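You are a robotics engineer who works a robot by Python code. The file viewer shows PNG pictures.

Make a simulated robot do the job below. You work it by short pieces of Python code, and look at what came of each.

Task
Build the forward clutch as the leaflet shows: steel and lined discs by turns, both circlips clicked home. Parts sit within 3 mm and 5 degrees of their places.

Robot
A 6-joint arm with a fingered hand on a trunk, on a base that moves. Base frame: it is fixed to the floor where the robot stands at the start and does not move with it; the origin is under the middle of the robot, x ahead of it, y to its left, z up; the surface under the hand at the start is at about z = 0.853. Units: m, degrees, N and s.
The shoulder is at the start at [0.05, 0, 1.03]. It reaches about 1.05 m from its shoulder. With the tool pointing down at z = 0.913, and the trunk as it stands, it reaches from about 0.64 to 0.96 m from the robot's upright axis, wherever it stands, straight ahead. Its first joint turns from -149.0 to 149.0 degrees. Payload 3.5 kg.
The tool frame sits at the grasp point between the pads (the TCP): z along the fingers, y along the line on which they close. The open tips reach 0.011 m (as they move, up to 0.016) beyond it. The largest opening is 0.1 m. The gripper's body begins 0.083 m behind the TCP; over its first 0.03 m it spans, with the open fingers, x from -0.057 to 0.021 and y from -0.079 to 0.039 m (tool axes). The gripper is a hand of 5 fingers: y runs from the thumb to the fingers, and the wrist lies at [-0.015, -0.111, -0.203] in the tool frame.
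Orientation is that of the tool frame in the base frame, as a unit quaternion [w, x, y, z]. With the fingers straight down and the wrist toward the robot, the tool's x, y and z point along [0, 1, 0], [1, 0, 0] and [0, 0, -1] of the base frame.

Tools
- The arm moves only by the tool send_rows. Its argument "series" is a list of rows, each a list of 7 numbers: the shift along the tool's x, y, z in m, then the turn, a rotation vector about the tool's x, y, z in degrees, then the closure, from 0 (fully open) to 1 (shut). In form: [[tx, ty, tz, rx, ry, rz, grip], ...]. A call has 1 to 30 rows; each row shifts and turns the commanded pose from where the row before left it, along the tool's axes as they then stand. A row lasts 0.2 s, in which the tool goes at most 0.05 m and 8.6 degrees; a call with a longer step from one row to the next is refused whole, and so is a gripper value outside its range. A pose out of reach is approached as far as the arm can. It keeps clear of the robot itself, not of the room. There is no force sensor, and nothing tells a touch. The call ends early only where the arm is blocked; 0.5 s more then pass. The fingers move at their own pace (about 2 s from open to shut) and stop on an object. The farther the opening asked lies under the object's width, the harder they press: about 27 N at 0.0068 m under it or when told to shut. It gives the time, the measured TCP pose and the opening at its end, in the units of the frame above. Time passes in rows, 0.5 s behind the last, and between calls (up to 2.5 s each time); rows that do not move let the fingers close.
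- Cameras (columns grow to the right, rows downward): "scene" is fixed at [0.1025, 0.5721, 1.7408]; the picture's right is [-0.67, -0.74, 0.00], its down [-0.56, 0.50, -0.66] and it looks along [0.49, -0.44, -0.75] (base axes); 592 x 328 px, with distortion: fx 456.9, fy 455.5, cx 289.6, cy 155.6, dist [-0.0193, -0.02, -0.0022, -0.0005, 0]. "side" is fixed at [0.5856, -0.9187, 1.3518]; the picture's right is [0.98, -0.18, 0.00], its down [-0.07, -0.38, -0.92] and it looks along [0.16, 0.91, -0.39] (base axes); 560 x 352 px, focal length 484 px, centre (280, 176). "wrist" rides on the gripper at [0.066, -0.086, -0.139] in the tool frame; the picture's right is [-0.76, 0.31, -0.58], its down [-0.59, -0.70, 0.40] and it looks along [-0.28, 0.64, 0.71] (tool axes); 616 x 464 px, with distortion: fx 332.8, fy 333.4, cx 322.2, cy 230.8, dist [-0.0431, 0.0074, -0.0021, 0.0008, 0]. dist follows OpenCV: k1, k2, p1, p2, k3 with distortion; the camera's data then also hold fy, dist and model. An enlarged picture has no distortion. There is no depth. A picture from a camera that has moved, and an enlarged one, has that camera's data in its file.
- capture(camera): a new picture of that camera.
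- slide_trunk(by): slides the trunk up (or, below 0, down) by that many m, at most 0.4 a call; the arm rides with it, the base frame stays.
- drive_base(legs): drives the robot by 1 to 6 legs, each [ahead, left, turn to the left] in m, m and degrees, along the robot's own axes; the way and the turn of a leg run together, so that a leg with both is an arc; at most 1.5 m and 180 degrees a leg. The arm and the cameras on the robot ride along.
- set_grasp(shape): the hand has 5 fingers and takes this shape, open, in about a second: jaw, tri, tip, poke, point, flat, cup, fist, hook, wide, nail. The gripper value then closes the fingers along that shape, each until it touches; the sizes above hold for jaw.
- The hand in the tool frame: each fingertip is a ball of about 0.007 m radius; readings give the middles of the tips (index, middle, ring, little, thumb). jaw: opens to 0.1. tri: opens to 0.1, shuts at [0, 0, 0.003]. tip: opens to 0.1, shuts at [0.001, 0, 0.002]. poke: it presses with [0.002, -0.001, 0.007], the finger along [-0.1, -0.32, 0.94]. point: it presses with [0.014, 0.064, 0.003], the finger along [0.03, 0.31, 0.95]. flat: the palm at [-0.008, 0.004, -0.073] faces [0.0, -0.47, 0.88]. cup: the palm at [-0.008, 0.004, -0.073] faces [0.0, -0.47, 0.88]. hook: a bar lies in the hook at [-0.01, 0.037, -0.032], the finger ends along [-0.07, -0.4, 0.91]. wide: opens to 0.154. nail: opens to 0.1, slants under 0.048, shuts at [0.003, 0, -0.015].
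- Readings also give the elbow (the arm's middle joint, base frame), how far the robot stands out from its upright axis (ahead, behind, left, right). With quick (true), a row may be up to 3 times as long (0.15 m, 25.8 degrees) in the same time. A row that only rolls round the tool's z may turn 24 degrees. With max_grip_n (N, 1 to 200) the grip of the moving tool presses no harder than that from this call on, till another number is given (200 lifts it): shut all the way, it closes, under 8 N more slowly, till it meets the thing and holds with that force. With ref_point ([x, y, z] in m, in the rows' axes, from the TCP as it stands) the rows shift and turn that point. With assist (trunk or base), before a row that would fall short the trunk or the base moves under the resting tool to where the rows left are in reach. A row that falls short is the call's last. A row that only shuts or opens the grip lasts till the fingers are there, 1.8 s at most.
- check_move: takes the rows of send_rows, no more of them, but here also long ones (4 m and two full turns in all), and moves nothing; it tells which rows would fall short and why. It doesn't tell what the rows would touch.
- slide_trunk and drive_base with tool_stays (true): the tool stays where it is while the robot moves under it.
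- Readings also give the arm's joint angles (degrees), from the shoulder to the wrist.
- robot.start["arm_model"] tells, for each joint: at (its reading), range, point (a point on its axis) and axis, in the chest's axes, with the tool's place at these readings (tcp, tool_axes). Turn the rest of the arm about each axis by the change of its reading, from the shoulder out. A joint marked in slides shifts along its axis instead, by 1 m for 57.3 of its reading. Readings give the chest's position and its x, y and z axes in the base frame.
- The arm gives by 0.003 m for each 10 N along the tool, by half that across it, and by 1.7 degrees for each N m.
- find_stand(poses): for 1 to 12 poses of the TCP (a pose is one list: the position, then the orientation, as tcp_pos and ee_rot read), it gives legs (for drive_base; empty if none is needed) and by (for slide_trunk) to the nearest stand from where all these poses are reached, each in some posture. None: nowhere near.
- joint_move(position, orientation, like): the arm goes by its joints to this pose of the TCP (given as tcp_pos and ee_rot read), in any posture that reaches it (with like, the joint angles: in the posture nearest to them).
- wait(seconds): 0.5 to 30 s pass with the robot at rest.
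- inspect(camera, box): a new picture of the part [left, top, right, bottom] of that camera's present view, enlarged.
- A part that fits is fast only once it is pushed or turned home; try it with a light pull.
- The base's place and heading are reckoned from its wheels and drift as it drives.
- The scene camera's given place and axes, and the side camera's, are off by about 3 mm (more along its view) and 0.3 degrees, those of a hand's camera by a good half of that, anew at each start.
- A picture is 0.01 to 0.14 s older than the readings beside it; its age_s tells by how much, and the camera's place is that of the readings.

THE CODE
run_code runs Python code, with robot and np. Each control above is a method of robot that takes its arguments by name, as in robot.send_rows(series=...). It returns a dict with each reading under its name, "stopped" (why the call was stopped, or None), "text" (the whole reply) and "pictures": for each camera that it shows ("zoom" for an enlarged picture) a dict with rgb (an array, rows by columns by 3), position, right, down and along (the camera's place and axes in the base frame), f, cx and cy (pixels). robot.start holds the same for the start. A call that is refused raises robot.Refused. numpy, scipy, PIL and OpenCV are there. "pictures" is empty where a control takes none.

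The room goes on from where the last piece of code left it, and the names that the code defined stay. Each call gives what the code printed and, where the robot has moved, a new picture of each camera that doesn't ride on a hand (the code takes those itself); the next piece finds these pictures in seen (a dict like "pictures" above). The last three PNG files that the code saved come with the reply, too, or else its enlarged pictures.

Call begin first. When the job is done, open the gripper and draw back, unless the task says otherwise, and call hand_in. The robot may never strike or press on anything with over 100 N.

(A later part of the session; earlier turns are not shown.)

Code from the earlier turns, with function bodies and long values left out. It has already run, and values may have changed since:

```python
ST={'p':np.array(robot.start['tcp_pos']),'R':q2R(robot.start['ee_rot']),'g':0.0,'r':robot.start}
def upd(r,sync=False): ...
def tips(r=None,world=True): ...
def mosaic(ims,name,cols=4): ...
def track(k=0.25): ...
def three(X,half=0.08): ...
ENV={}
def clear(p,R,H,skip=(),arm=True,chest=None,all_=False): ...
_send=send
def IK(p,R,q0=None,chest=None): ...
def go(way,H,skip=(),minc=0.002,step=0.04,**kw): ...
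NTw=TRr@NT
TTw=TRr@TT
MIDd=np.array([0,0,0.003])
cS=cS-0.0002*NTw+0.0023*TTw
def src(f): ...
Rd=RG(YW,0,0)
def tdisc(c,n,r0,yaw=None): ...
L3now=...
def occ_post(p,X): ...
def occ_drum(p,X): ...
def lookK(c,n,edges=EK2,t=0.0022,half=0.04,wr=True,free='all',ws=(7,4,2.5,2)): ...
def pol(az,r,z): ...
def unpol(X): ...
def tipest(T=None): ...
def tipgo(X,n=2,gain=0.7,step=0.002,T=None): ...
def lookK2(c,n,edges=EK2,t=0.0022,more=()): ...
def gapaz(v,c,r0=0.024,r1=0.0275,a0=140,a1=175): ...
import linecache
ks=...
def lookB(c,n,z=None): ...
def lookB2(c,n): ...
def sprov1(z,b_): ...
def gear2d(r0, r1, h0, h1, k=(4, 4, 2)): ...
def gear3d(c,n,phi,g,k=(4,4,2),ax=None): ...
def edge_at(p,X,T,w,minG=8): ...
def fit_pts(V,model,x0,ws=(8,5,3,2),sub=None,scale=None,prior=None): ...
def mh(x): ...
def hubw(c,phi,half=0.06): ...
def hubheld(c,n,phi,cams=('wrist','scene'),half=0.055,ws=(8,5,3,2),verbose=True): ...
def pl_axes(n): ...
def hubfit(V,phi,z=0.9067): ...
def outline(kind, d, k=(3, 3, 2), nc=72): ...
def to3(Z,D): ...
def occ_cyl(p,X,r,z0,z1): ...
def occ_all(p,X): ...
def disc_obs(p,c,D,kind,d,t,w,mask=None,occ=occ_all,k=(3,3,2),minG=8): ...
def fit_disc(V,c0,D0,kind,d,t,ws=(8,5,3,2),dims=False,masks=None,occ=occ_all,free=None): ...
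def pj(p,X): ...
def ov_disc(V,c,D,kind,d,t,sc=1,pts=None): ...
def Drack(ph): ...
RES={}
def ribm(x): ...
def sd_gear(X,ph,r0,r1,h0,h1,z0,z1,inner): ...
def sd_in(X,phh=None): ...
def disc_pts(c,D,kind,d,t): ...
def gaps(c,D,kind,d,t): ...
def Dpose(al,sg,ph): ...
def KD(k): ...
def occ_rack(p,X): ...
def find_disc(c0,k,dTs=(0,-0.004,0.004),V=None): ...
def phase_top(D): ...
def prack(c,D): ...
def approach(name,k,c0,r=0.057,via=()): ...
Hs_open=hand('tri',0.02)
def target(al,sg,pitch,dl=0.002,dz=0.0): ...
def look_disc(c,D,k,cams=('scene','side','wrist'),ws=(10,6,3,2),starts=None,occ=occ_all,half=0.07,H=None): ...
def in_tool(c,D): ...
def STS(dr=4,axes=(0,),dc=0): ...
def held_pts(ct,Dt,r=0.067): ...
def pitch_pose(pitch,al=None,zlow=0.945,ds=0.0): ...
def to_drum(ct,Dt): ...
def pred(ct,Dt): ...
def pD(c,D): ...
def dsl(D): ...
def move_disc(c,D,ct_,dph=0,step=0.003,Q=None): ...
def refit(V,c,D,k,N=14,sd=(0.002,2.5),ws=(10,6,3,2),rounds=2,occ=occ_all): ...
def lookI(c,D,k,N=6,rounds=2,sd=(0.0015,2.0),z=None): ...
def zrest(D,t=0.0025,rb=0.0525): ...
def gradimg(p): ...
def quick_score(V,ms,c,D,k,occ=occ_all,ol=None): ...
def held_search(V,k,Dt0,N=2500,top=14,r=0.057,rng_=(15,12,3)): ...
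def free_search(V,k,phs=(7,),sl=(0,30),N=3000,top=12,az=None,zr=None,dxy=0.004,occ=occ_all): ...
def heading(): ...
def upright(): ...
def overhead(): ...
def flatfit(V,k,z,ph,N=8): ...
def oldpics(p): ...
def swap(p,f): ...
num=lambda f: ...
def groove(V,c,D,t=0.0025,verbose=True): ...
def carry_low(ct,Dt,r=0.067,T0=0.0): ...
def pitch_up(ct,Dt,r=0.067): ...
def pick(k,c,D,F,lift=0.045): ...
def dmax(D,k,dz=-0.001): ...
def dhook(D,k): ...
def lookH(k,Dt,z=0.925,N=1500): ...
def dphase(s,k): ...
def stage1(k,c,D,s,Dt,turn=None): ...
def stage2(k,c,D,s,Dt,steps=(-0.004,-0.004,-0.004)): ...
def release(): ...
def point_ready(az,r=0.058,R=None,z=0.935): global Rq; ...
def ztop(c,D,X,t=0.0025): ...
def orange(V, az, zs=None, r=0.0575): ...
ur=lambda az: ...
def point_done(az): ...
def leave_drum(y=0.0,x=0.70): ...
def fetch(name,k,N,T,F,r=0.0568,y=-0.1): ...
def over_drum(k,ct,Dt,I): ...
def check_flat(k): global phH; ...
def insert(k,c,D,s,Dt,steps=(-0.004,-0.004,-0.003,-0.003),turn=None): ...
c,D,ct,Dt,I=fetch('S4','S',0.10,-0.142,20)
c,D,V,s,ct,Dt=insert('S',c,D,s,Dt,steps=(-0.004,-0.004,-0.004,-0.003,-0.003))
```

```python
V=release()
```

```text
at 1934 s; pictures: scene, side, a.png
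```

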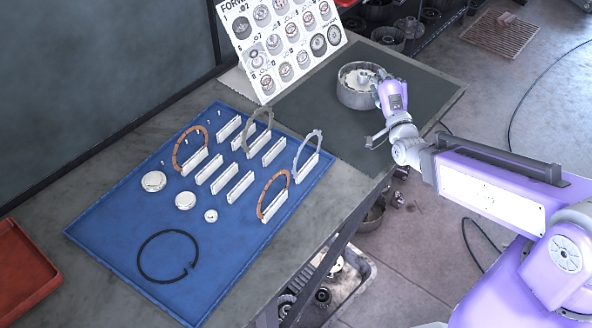

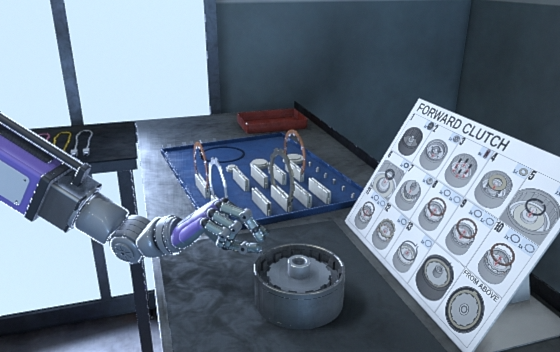

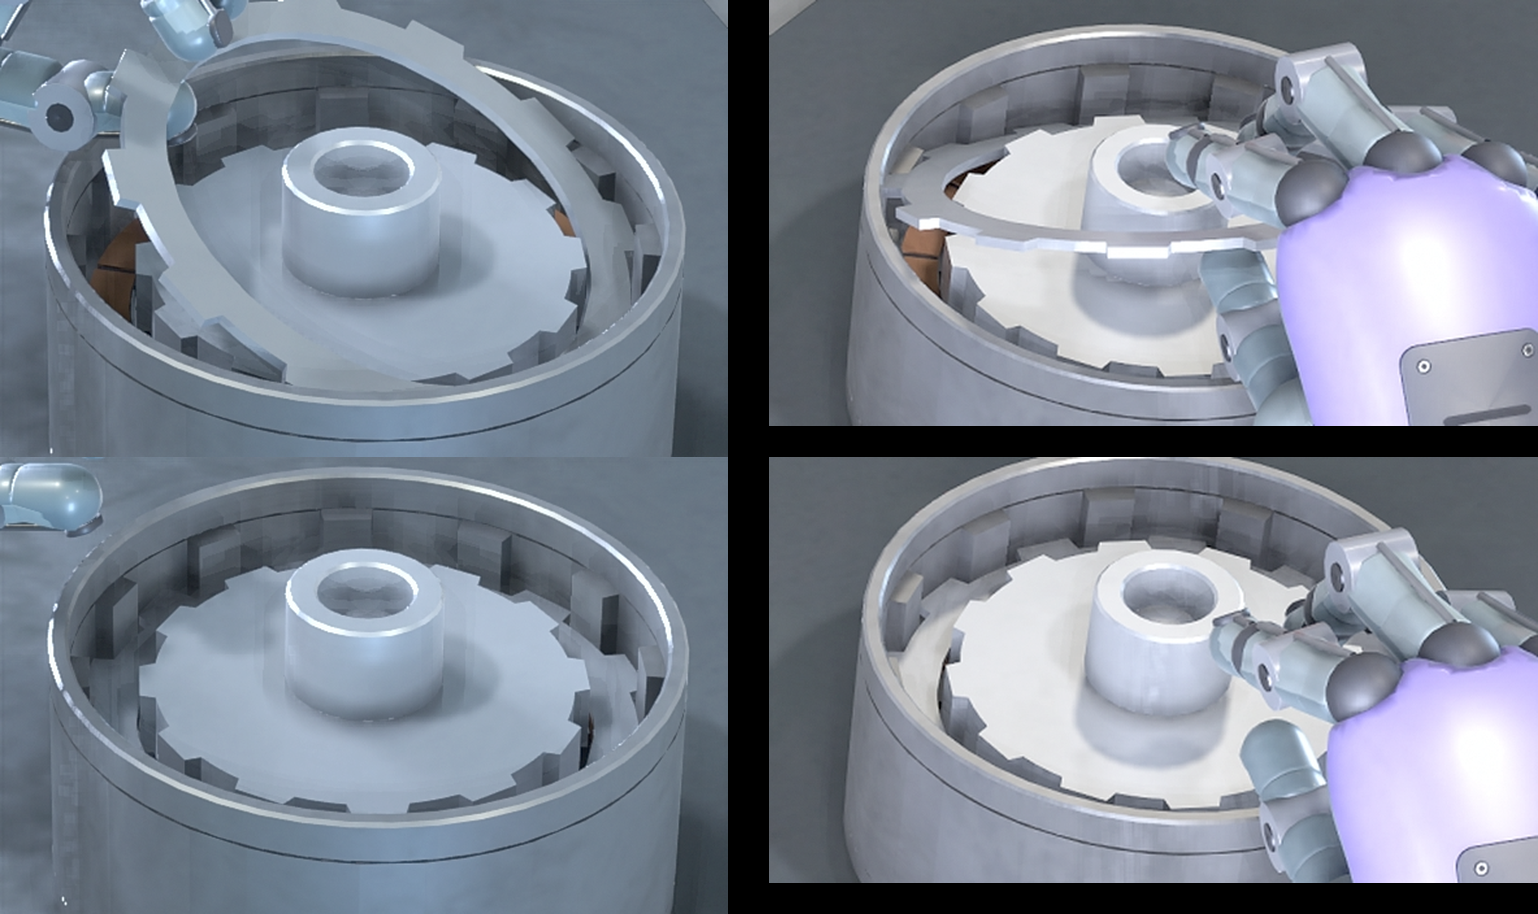

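```python
upright();c,D,V=check_flat('S')
```

```text
path clearance (0.0194, 'wall', (0, -18, -4), array([ 0.67 , -0.246,  0.961])) IK bad [] 0 end q [ 23.6  97.2   0.    8.7   0.  -60.2  -0.1]
path clearance (0.04, 'wall', (-9, 13, 4), array([ 0.715, -0.345,  0.975])) IK bad [] 0 end q [ 29.2  91.1   0.   14.3   5.  -76.9 -19.7]
rim fix [ 0.6 -0.5 -1.3] 270 [141, 141, 141, 140, 140] s,l,z [ -0.1  -0.1 894.7] slope 0.0 toward 71.8 phase 6.0
expected z 0.8947499999999999
hub 268 phase -8.5 ring s,l,z [ -0.6  -0.2 906.6] slope 0.0 side tilt 0.1
at 1941 s; pictures: scene, side, a.png
```

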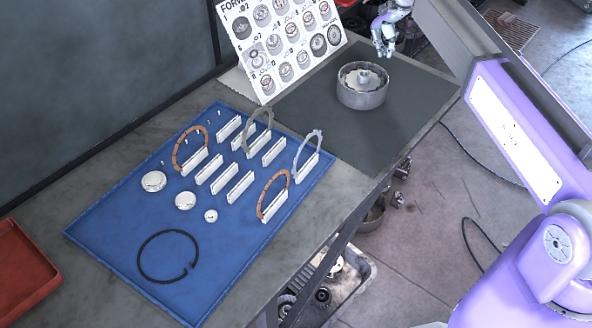

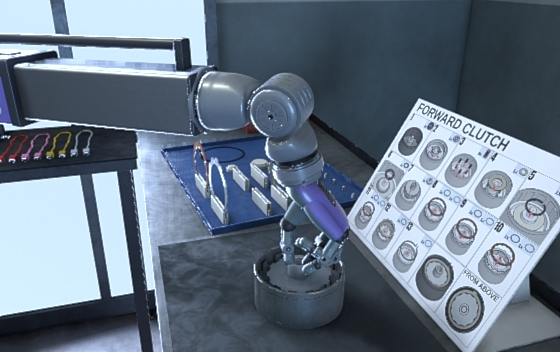

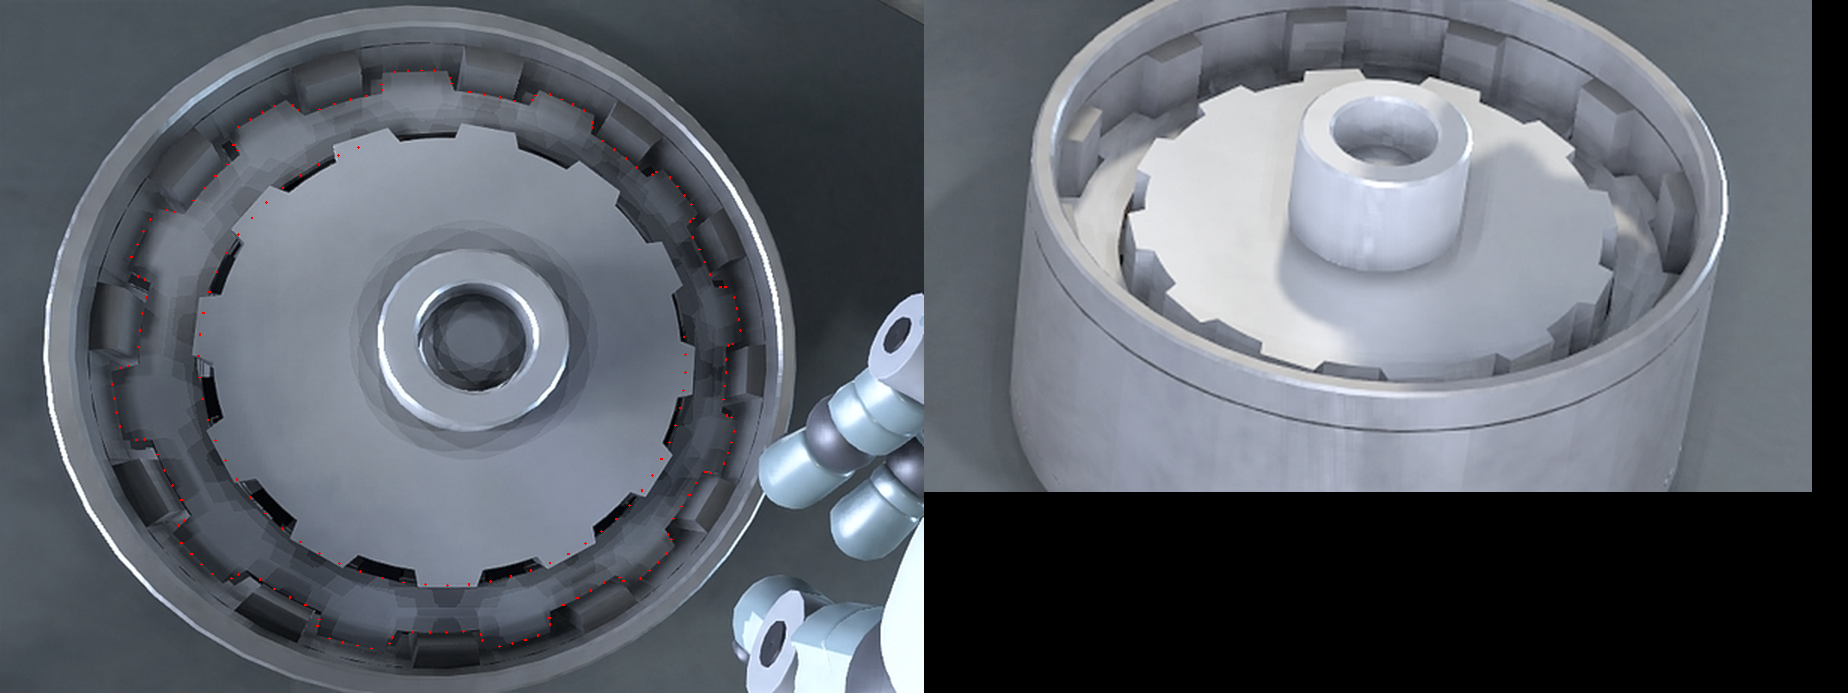

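```python
PACK=0.896
c,D,ct,Dt,I=fetch('L3','L',(L3now[0]-cS)@NTw,(L3now[0]-cS)@TTw,16,r=0.056,y=0.0)
c,D,V,s,ct,Dt=over_drum('L',ct,Dt,I);print(dphase(s,'L'))
```

```text
[149, 148, 144, 136, 131, 130] N,T [100.4  -0.3] z 0.9173 yaw 0.4 lean -0.1 top at tooth + 4.3
path clearance (0.0695, 'E', (-10, 19, 3), array([0.755, 0.101, 1.068])) IK bad [] 0 end q [-16.5  91.5   0.   13.   -2.  -54.5   3.4]
fine err mm [ 0.8 -0.1 -0.6] rot [-0.01  0.15  0.07]
tips off plane [ 19.3  19.3 -18.2] radius [55.4 56.5 56.4]
off 0.6 rad 56.1
1954.8 gap 0.0 idx [6.3 5.6 1. ] thumb [-1.8 -7.3  3.2] mid [-14.4   3.5   3.7]
[135, 135, 134, 134, 134] grooves [(-0.5, 4.4), (-0.5, 8.1)] -> -0.5
N,T [98.8  1.4] z 0.9632 yaw 4.2 lean -0.2 top at tooth + 2.7
   in tool c [ 0.4 -2.  58. ] twist 4.1 droop 0.0 tips off plane [ 6.8  6.9 -6. ] radius [57.2 54.6 54.6]
path clearance (0.0153, 'rackL4', (-6, -2, 120), array([0.831, 0.242, 1.022])) IK bad [] 0 end q [ 23.6  97.5   0.    8.7   0.2 -60.5  -0.2]
path clearance (0.0233, 'bossD', (7, -3, 120), array([ 0.729, -0.279,  1.072])) IK bad [] 0 end q [23.6 64.7  0.   3.1 -0.1 42.4  0.1]
[150, 150, 149, 149, 149] grooves [(0.0, 5.7), (0.0, 1.1)] -> 0.0
s,l,z [ 27.5   0.4 973.5] slope 23.8 toward -32.1 phase 1.2
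   in tool c [ 1.7 -7.1 60.4] twist -3.2 droop 3.6 tips off plane [ 9.   8.1 -4.5] radius [60.2 58.6 57.3]
5.334625054563567
at 1967 s; pictures: scene, side, a.png
```

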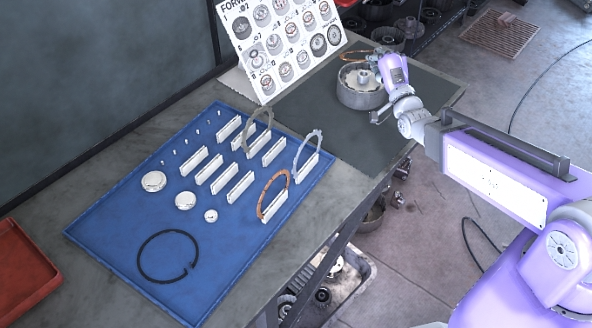

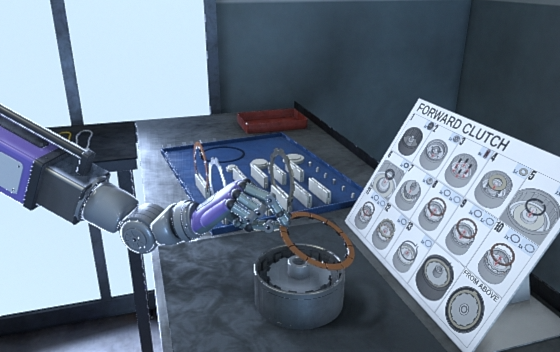

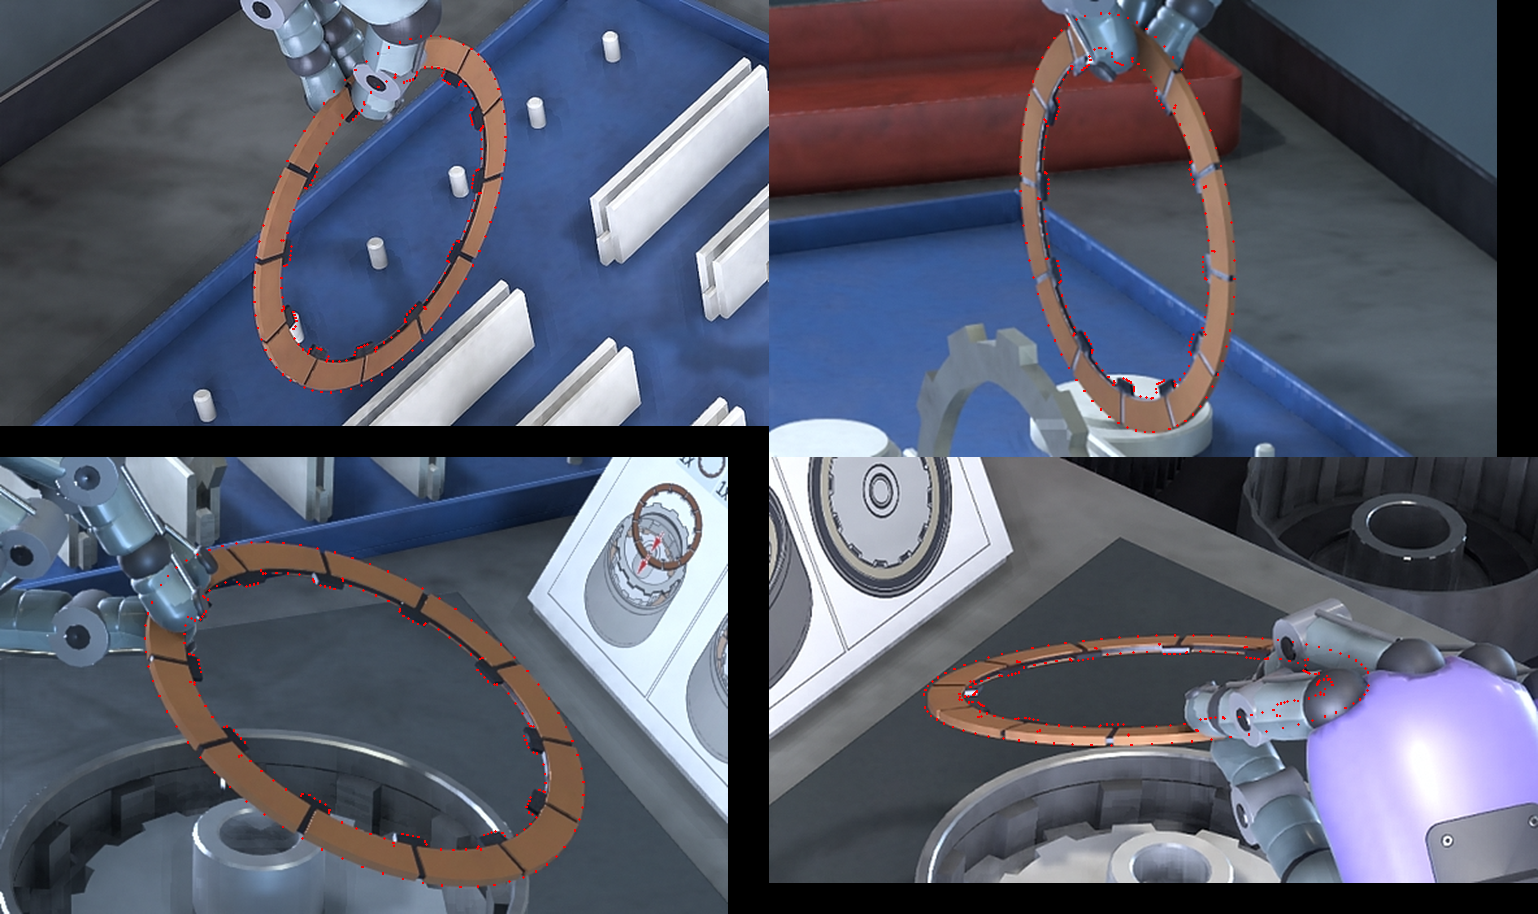

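```python
c,D,V,s,ct,Dt=insert('L',c,D,s,Dt,steps=(-0.004,-0.003,-0.002))
```

```text
[143, 142, 142, 141, 141] gr 0.25 s,l,z [  0.7  -0.1 951.9] slope 25.1 toward -30.2 phase 5.9
     {'wall': 12.41, 'rib': 16.81, 'hub': 18.5, 'pack': 28.36}   in tool c [-0.3 -5.  58.5] twist -5.1 droop 4.7 tips off plane [ 4.6  5.2 -7.6] radius [58.5 56.4 55.1]
[138, 136, 135, 135, 135] gr 0.0 s,l,z [  2.4   1.2 941.2] slope 25.2 toward -30.2 phase 6.5
     {'wall': 6.49, 'rib': 7.02, 'hub': 9.63, 'pack': 17.4}   in tool c [ 0.7 -5.7 59.9] twist -5.3 droop 4.8 tips off plane [ 5.2  5.8 -7. ] radius [59.9 58.1 56.6]
[150, 150, 149, 121, 90] gr 0.0 s,l,z [  2.7   0.7 934.5] slope 26.9 toward -35.8 phase 6.8
     {'wall': 4.97, 'rib': 3.48, 'hub': 2.92, 'pack': 9.09}   in tool c [ 1.4 -4.6 59.8] twist -8.1 droop 5.8 tips off plane [ 3.2  3.1 -9.7] radius [59.1 57.3 56.8]
hook 0.005164039018827563 max 0.0062499999999999995
[149, 147, 84, 84, 83] gr -0.25 s,l,z [  5.3  -1.9 931.5] slope 26.9 toward -35.6 phase 6.6
     {'wall': 3.46, 'rib': 0.41, 'hub': 0.46, 'pack': 6.06}   in tool c [ 1.9 -5.3 58.4] twist -8.0 droop 5.8 tips off plane [ 4.2  4.1 -8.7] radius [57.7 56.  55.4]
      over rest -0.1 thumb room (0.0079, 'wall', (0, -28, -17))
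[157, 156, 156, 155, 155] gr 0.0 s,l,z [  5.   -1.  928.9] slope 26.8 toward -39.2 phase 6.0
     {'wall': 3.89, 'rib': 0.8, 'hub': 0.05, 'pack': 3.57}   in tool c [-0.3 -5.5 60.7] twist -9.6 droop 5.2 tips off plane [ 4.1  4.3 -6.6] radius [60.3 59.4 57.6]
      over rest -2.6 thumb room (0.0065, 'wall', (0, -28, -17))
at 1976 s; pictures: scene, side, a.png
```

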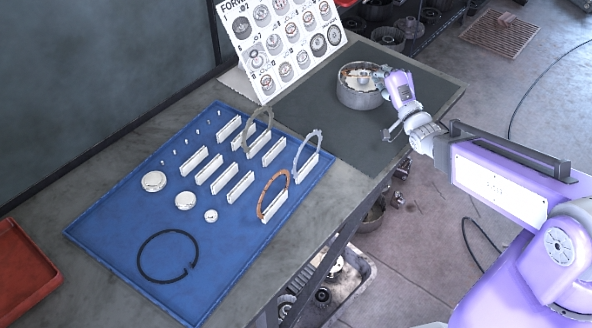

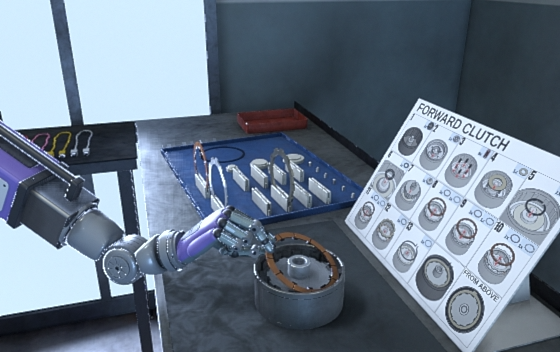

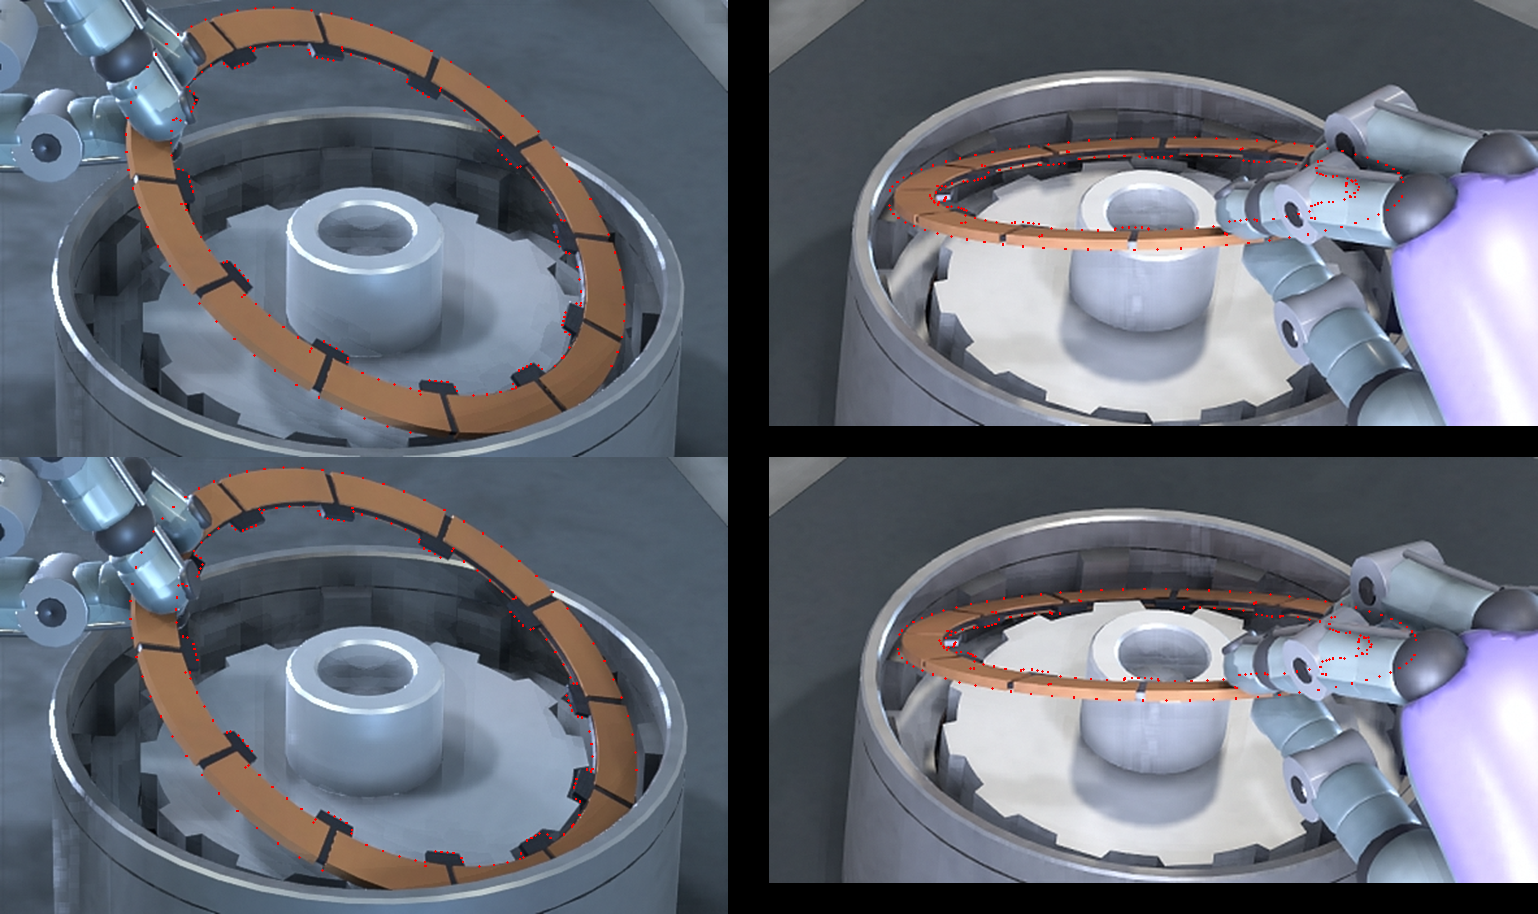

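```python
V=release()
```

```text
at 1979 s; pictures: scene, side, a.png
```

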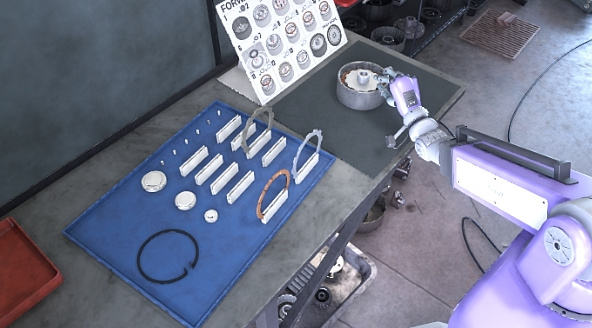

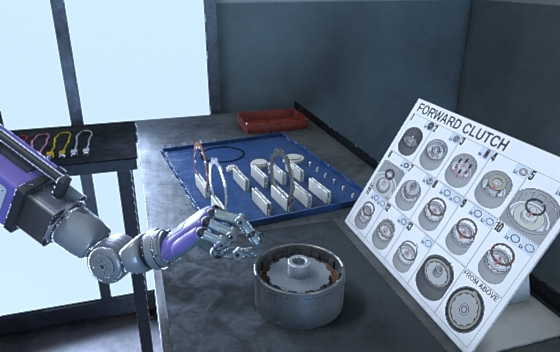

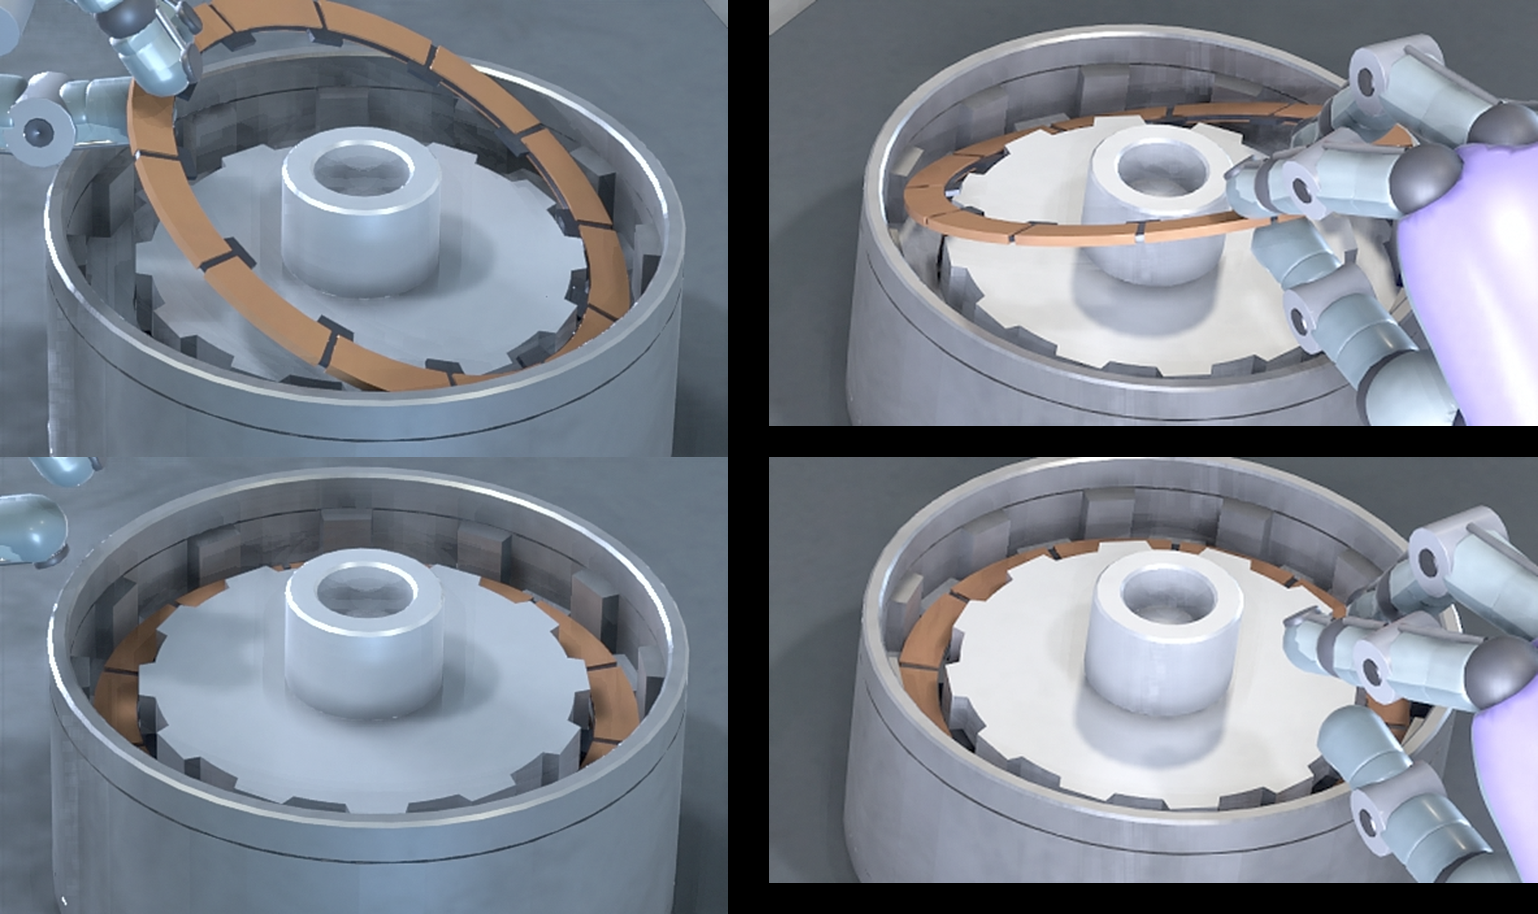

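```python
upright();c,D,V=check_flat('L')
for nm in ('S1','L1'):
    pg=tdisc(RES[nm][1],NTw,0.057)-Rd@MIDd
    for cz in (1.1,1.05,1.0,0.96,0.92):
        ch=[*ST['r']['chest position'][:2],cz];print(nm,cz,IK(pg,Rd,None,ch),IK(pg+[0,0,0.06],Rd,None,ch),clear(pg,Rd,Hs_open,skip=(nm,),chest=ch))
```

```text
path clearance (0.0207, 'wall', (1, -14, 3), array([ 0.66 , -0.261,  0.961])) IK bad [] 0 end q [ 23.5  97.    0.    8.7   0.  -60.   -0. ]
path clearance (0.0393, 'wall', (-9, 14, 4), array([ 0.715, -0.345,  0.975])) IK bad [] 0 end q [ 29.2  90.9   0.   14.3   5.  -76.8 -19.7]
rim fix [ 0.3 -1.3 -0.9] 269 [126, 125, 125, 123, 123] s,l,z [ -0.1   0.2 897.2] slope 0.1 toward 69.8 phase 6.3
expected z 0.89725
grooves [(-0.75, 0.8), (0.0, 11.2), (-0.25, 2.4)] -> -0.25
hub 281 phase -8.6 ring s,l,z [ -0.7   0.  906.7] slope -0.0 side tilt 0.0
S1 1.1 (array([ -0.6, 100.2,   0. ,  -0.3,   8.7, -64.2, -14.4]), False) (array([ -0.6, 107.2,   0. ,   0.5,   8.3, -71.1, -13.2]), True) (0.0767, 'L1', (8, 17, 3))
S1 1.05 (array([ -0.6, 106. ,   0. ,   0.3,   8.3, -70. , -13.4]), True) (array([ -0.6, 112.6,   0. ,   1.5,   8. , -76.4, -12.4]), True) (0.0767, 'L1', (8, 17, 3))
S1 1.0 (array([ -0.6, 111.5,   0. ,   1.3,   8.1, -75.4, -12.6]), True) (array([ -0.6, 117.6,   0. ,   2.7,   7.9, -81.4, -11.7]), True) (0.0767, 'L1', (8, 17, 3))
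S1 0.96 (array([ -0.6, 115.7,   0. ,   2.2,   8. , -79.5, -12. ]), True) (array([ -0.6, 121.3,   0. ,   3.8,   7.8, -85.1, -11.2]), True) (0.0767, 'L1', (8, 17, 3))
S1 0.92 (array([ -0.6, 119.5,   0. ,   3.2,   7.9, -83.3, -11.5]), True) (array([ -0.6, 124.8,   0. ,   5.1,   7.8, -88.5, -10.7]), True) (0.0767, 'L1', (8, 17, 3))
L1 1.1 (array([-18.2, 100. ,   0. ,  -1. ,  -3. , -63.1,   4.9]), False) (array([-18.2, 107.1,   0. ,  -0.2,  -2.9, -70.2,   4.5]), False) (0.0652, 'S1', (-48, 14, -47))
L1 1.05 (array([-18.2, 105.9,   0. ,  -0.3,  -2.9, -69.1,   4.6]), False) (array([-18.2, 112.7,   0. ,   0.8,  -2.8, -75.8,   4.2]), True) (0.0652, 'S1', (-48, 14, -47))
L1 1.0 (array([-18.2, 111.6,   0. ,   0.6,  -2.8, -74.7,   4.3]), True) (array([-18.2, 117.8,   0. ,   2. ,  -2.7, -80.9,   4. ]), True) (0.0652, 'S1', (-48, 14, -47))
L1 0.96 (array([-18.2, 115.8,   0. ,   1.5,  -2.7, -78.9,   4.1]), True) (array([-18.2, 121.6,   0. ,   3.2,  -2.7, -84.7,   3.8]), True) (0.0652, 'S1', (-48, 14, -47))
L1 0.92 (array([-18.2, 119.7,   0. ,   2.6,  -2.7, -82.8,   3.9]), True) (array([-18.2, 125.1,   0. ,   4.4,  -2.7, -88.2,   3.6]), True) (0.0652, 'S1', (-48, 14, -47))
at 1986 s; pictures: scene, side, a.png
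```

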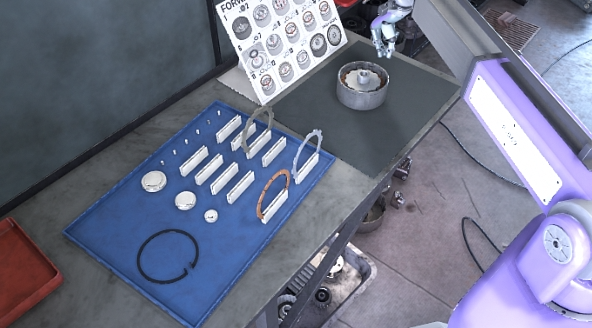

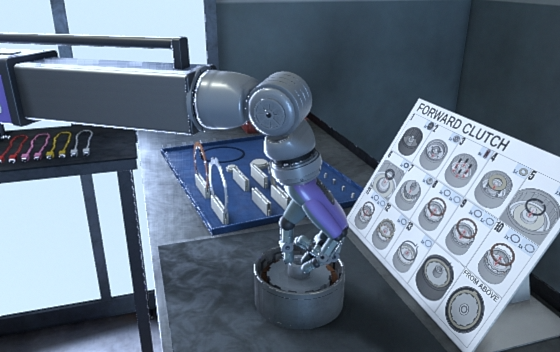

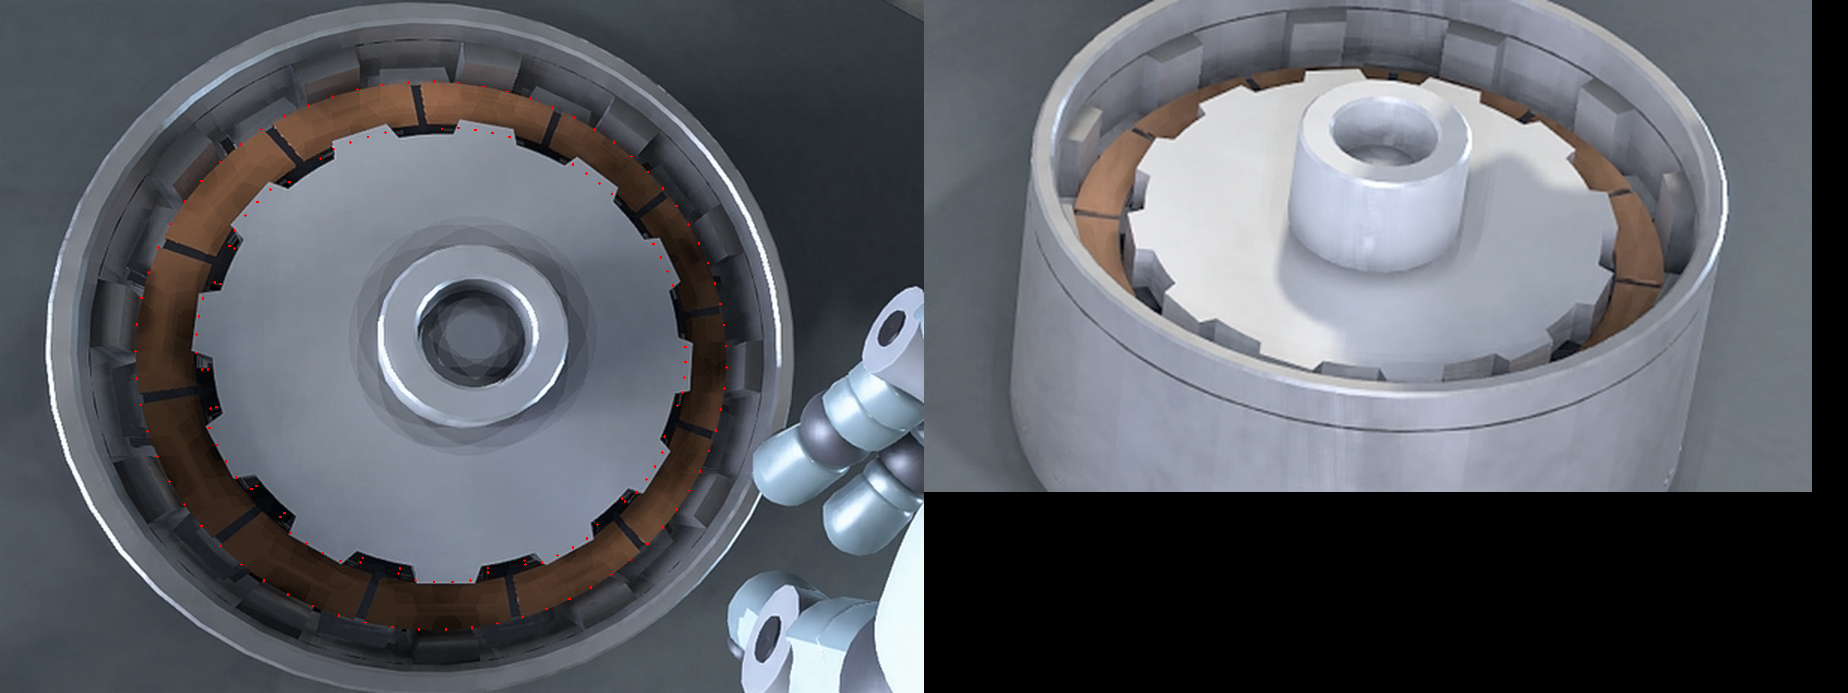

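```python
PACK=0.8985
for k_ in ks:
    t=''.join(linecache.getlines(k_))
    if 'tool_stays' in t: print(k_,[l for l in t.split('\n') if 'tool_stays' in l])
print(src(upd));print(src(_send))
leave_drum(-0.12,0.71)
def trunk_stay(z):
    r=upd(robot.slide_trunk(by=float(z-ST['r']['chest position'][2]),tool_stays=True));print(r['chest position'],r['stopped'],'cmd-meas',((ST['p']-ST['mp'])*1e3).round(1),r['joint angles']);track(0.5)
trunk_stay(0.985)
```

```text
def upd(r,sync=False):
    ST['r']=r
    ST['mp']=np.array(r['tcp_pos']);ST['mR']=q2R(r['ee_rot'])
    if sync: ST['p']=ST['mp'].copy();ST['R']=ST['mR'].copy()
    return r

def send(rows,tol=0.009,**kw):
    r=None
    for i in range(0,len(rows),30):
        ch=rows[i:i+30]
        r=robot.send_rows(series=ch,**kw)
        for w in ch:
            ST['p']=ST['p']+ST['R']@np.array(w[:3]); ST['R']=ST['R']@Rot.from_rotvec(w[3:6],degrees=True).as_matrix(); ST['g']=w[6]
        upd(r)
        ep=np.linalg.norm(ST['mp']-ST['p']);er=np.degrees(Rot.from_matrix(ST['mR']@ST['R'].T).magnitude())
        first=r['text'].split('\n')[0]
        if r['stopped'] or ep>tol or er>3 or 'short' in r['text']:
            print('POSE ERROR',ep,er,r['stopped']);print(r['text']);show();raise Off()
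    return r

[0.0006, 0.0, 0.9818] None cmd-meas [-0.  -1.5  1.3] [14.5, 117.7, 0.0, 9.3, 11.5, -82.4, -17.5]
at 1994 s; pictures: scene, side
```

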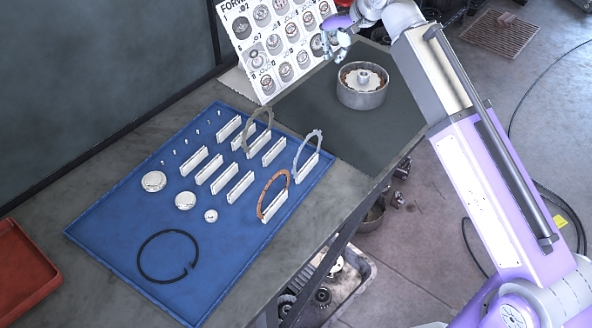

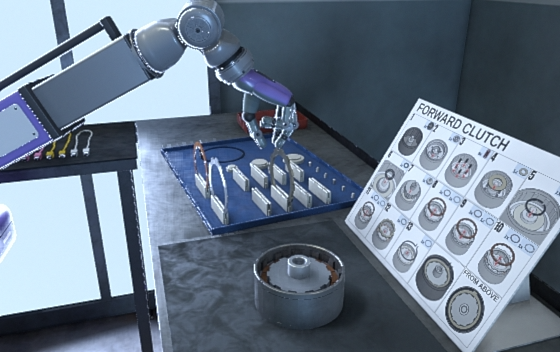

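```python
def fetch2(name,k,c0,F,r=0.0568):
    c,D,V=approach(name,k,c0,r=r)
    T_=tips()[[0,1,4]];off=((T_[0]+T_[1])/4+T_[2]/2-c)@D[:,2];rad=np.linalg.norm(np.cross(T_-c,D[:,2]),axis=1).mean();print('off',round(off*1e3,1),'rad',round(rad*1e3,1))
    return c,D,off,rad
c,D,off,rad=fetch2('S1','S',RES['S1'][1],20)
V2=three(tdisc(c,D[:,2],0.057),0.04);mosaic(ov_disc(V2,c,D,*KD('S'),pts=tips()[[0,1,4]]),'a.png',3)
```

```text
[196, 196, 195, 195, 194, 194] N,T [-149.7 -141. ] z 0.9219 yaw 0.1 lean 0.0 top at tooth + -0.0
path clearance (0.0911, 'L1', (8, 18, 3), array([0.621, 0.046, 1.012])) IK bad [] 0 end q [ -0.7 116.5   0.    2.4   7.9 -80.3 -11.8]
fine err mm [ 0.5 -1.   0.2] rot [-0.15  0.27 -0.12]
tips off plane [ 17.7  18.2 -19.1] radius [57.5 57.1 56.6]
off -0.6 rad 57.1
at 1999 s; pictures: scene, side, a.png
```

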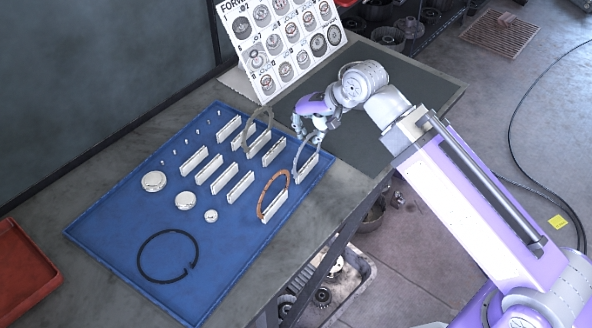

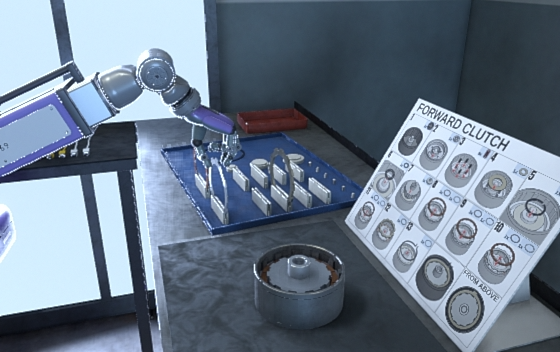

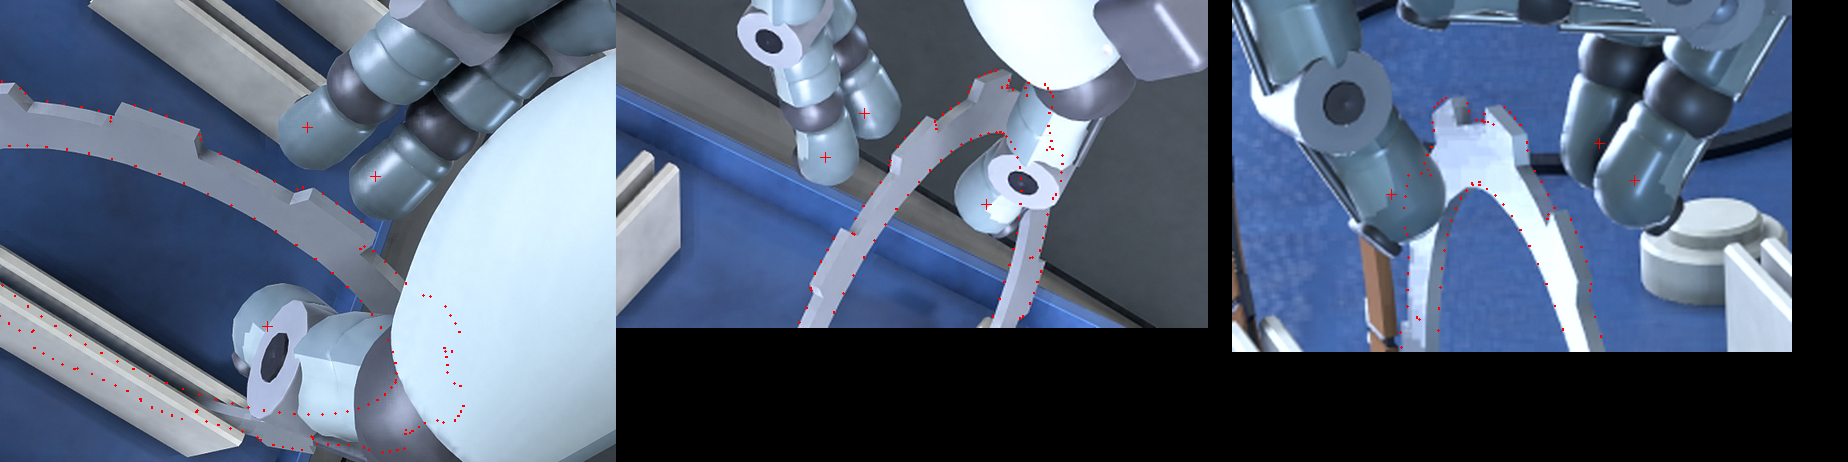

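```python
c,D,V,ct,Dt=pick('S',c,D,20);I=ov_disc(V,c,D,*KD('S'),sc=1.3)
if abs(ct[2]-0.0595)<0.004 and c[2]>0.95:
    ENV.pop('S1',None);go([(ST['p']+0.075*NTw+[0,0,0.01],ST['R'])],held_pts(ct,Dt),minc=0.006,step=0.02)
    trunk_stay(1.19)
    c,D,V,s,ct,Dt=over_drum('S',ct,Dt,I);print(dphase(s,'S'))
else: mosaic(I,'a.png',2)
```

```text
2001.6 gap 0.0023 idx [8.9 7.1 1.7] thumb [ -0.3 -10.6   2.5] mid [-9.2  7.4  3.3]
[237, 237, 237, 237, 237] N,T [-148.7 -141.9] z 0.9669 yaw -8.7 lean 1.3 top at tooth + 0.9
   in tool c [-0.2  0.6 59.3] twist -8.6 droop -1.6 tips off plane [ 5.4  6.2 -5.1] radius [57.6 57.5 57.5]
path clearance (0.0152, 'rackS1', (-7, 1, 126), array([0.627, 0.048, 1.027])) IK bad [] 0 end q [ -2.4 115.5   0.    6.8   6.9 -79.1 -10.4]
[0.0005, 0.0011, 1.1889] None cmd-meas [-2.6  0.6  2.4] [-2.4, 95.3, 0.0, 3.6, 7.8, -59.1, -13.7]
path clearance (0.0161, 'bossD', (-7, 1, 126), array([ 0.732, -0.264,  1.07 ])) IK bad [] 0 end q [ 23.6  97.8   0.    8.7   0.1 -60.8  -0.1]
path clearance (0.0179, 'bossD', (-7, 1, 126), array([ 0.729, -0.279,  1.072])) IK bad [] 0 end q [23.4 65.   0.   2.9  0.1 42.  -0.1]
[210, 210, 210, 209, 209] s,l,z [ 27.2  -1.  971.3] slope 30.4 toward -19.1 phase 7.0
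   in tool c [  0.5 -10.   59.4] twist 2.1 droop 9.9 tips off plane [ 5.2  3.4 -6.6] radius [60.  59.3 57.6]
0.04477420800628806
at 2017 s; pictures: scene, side, a.png
```

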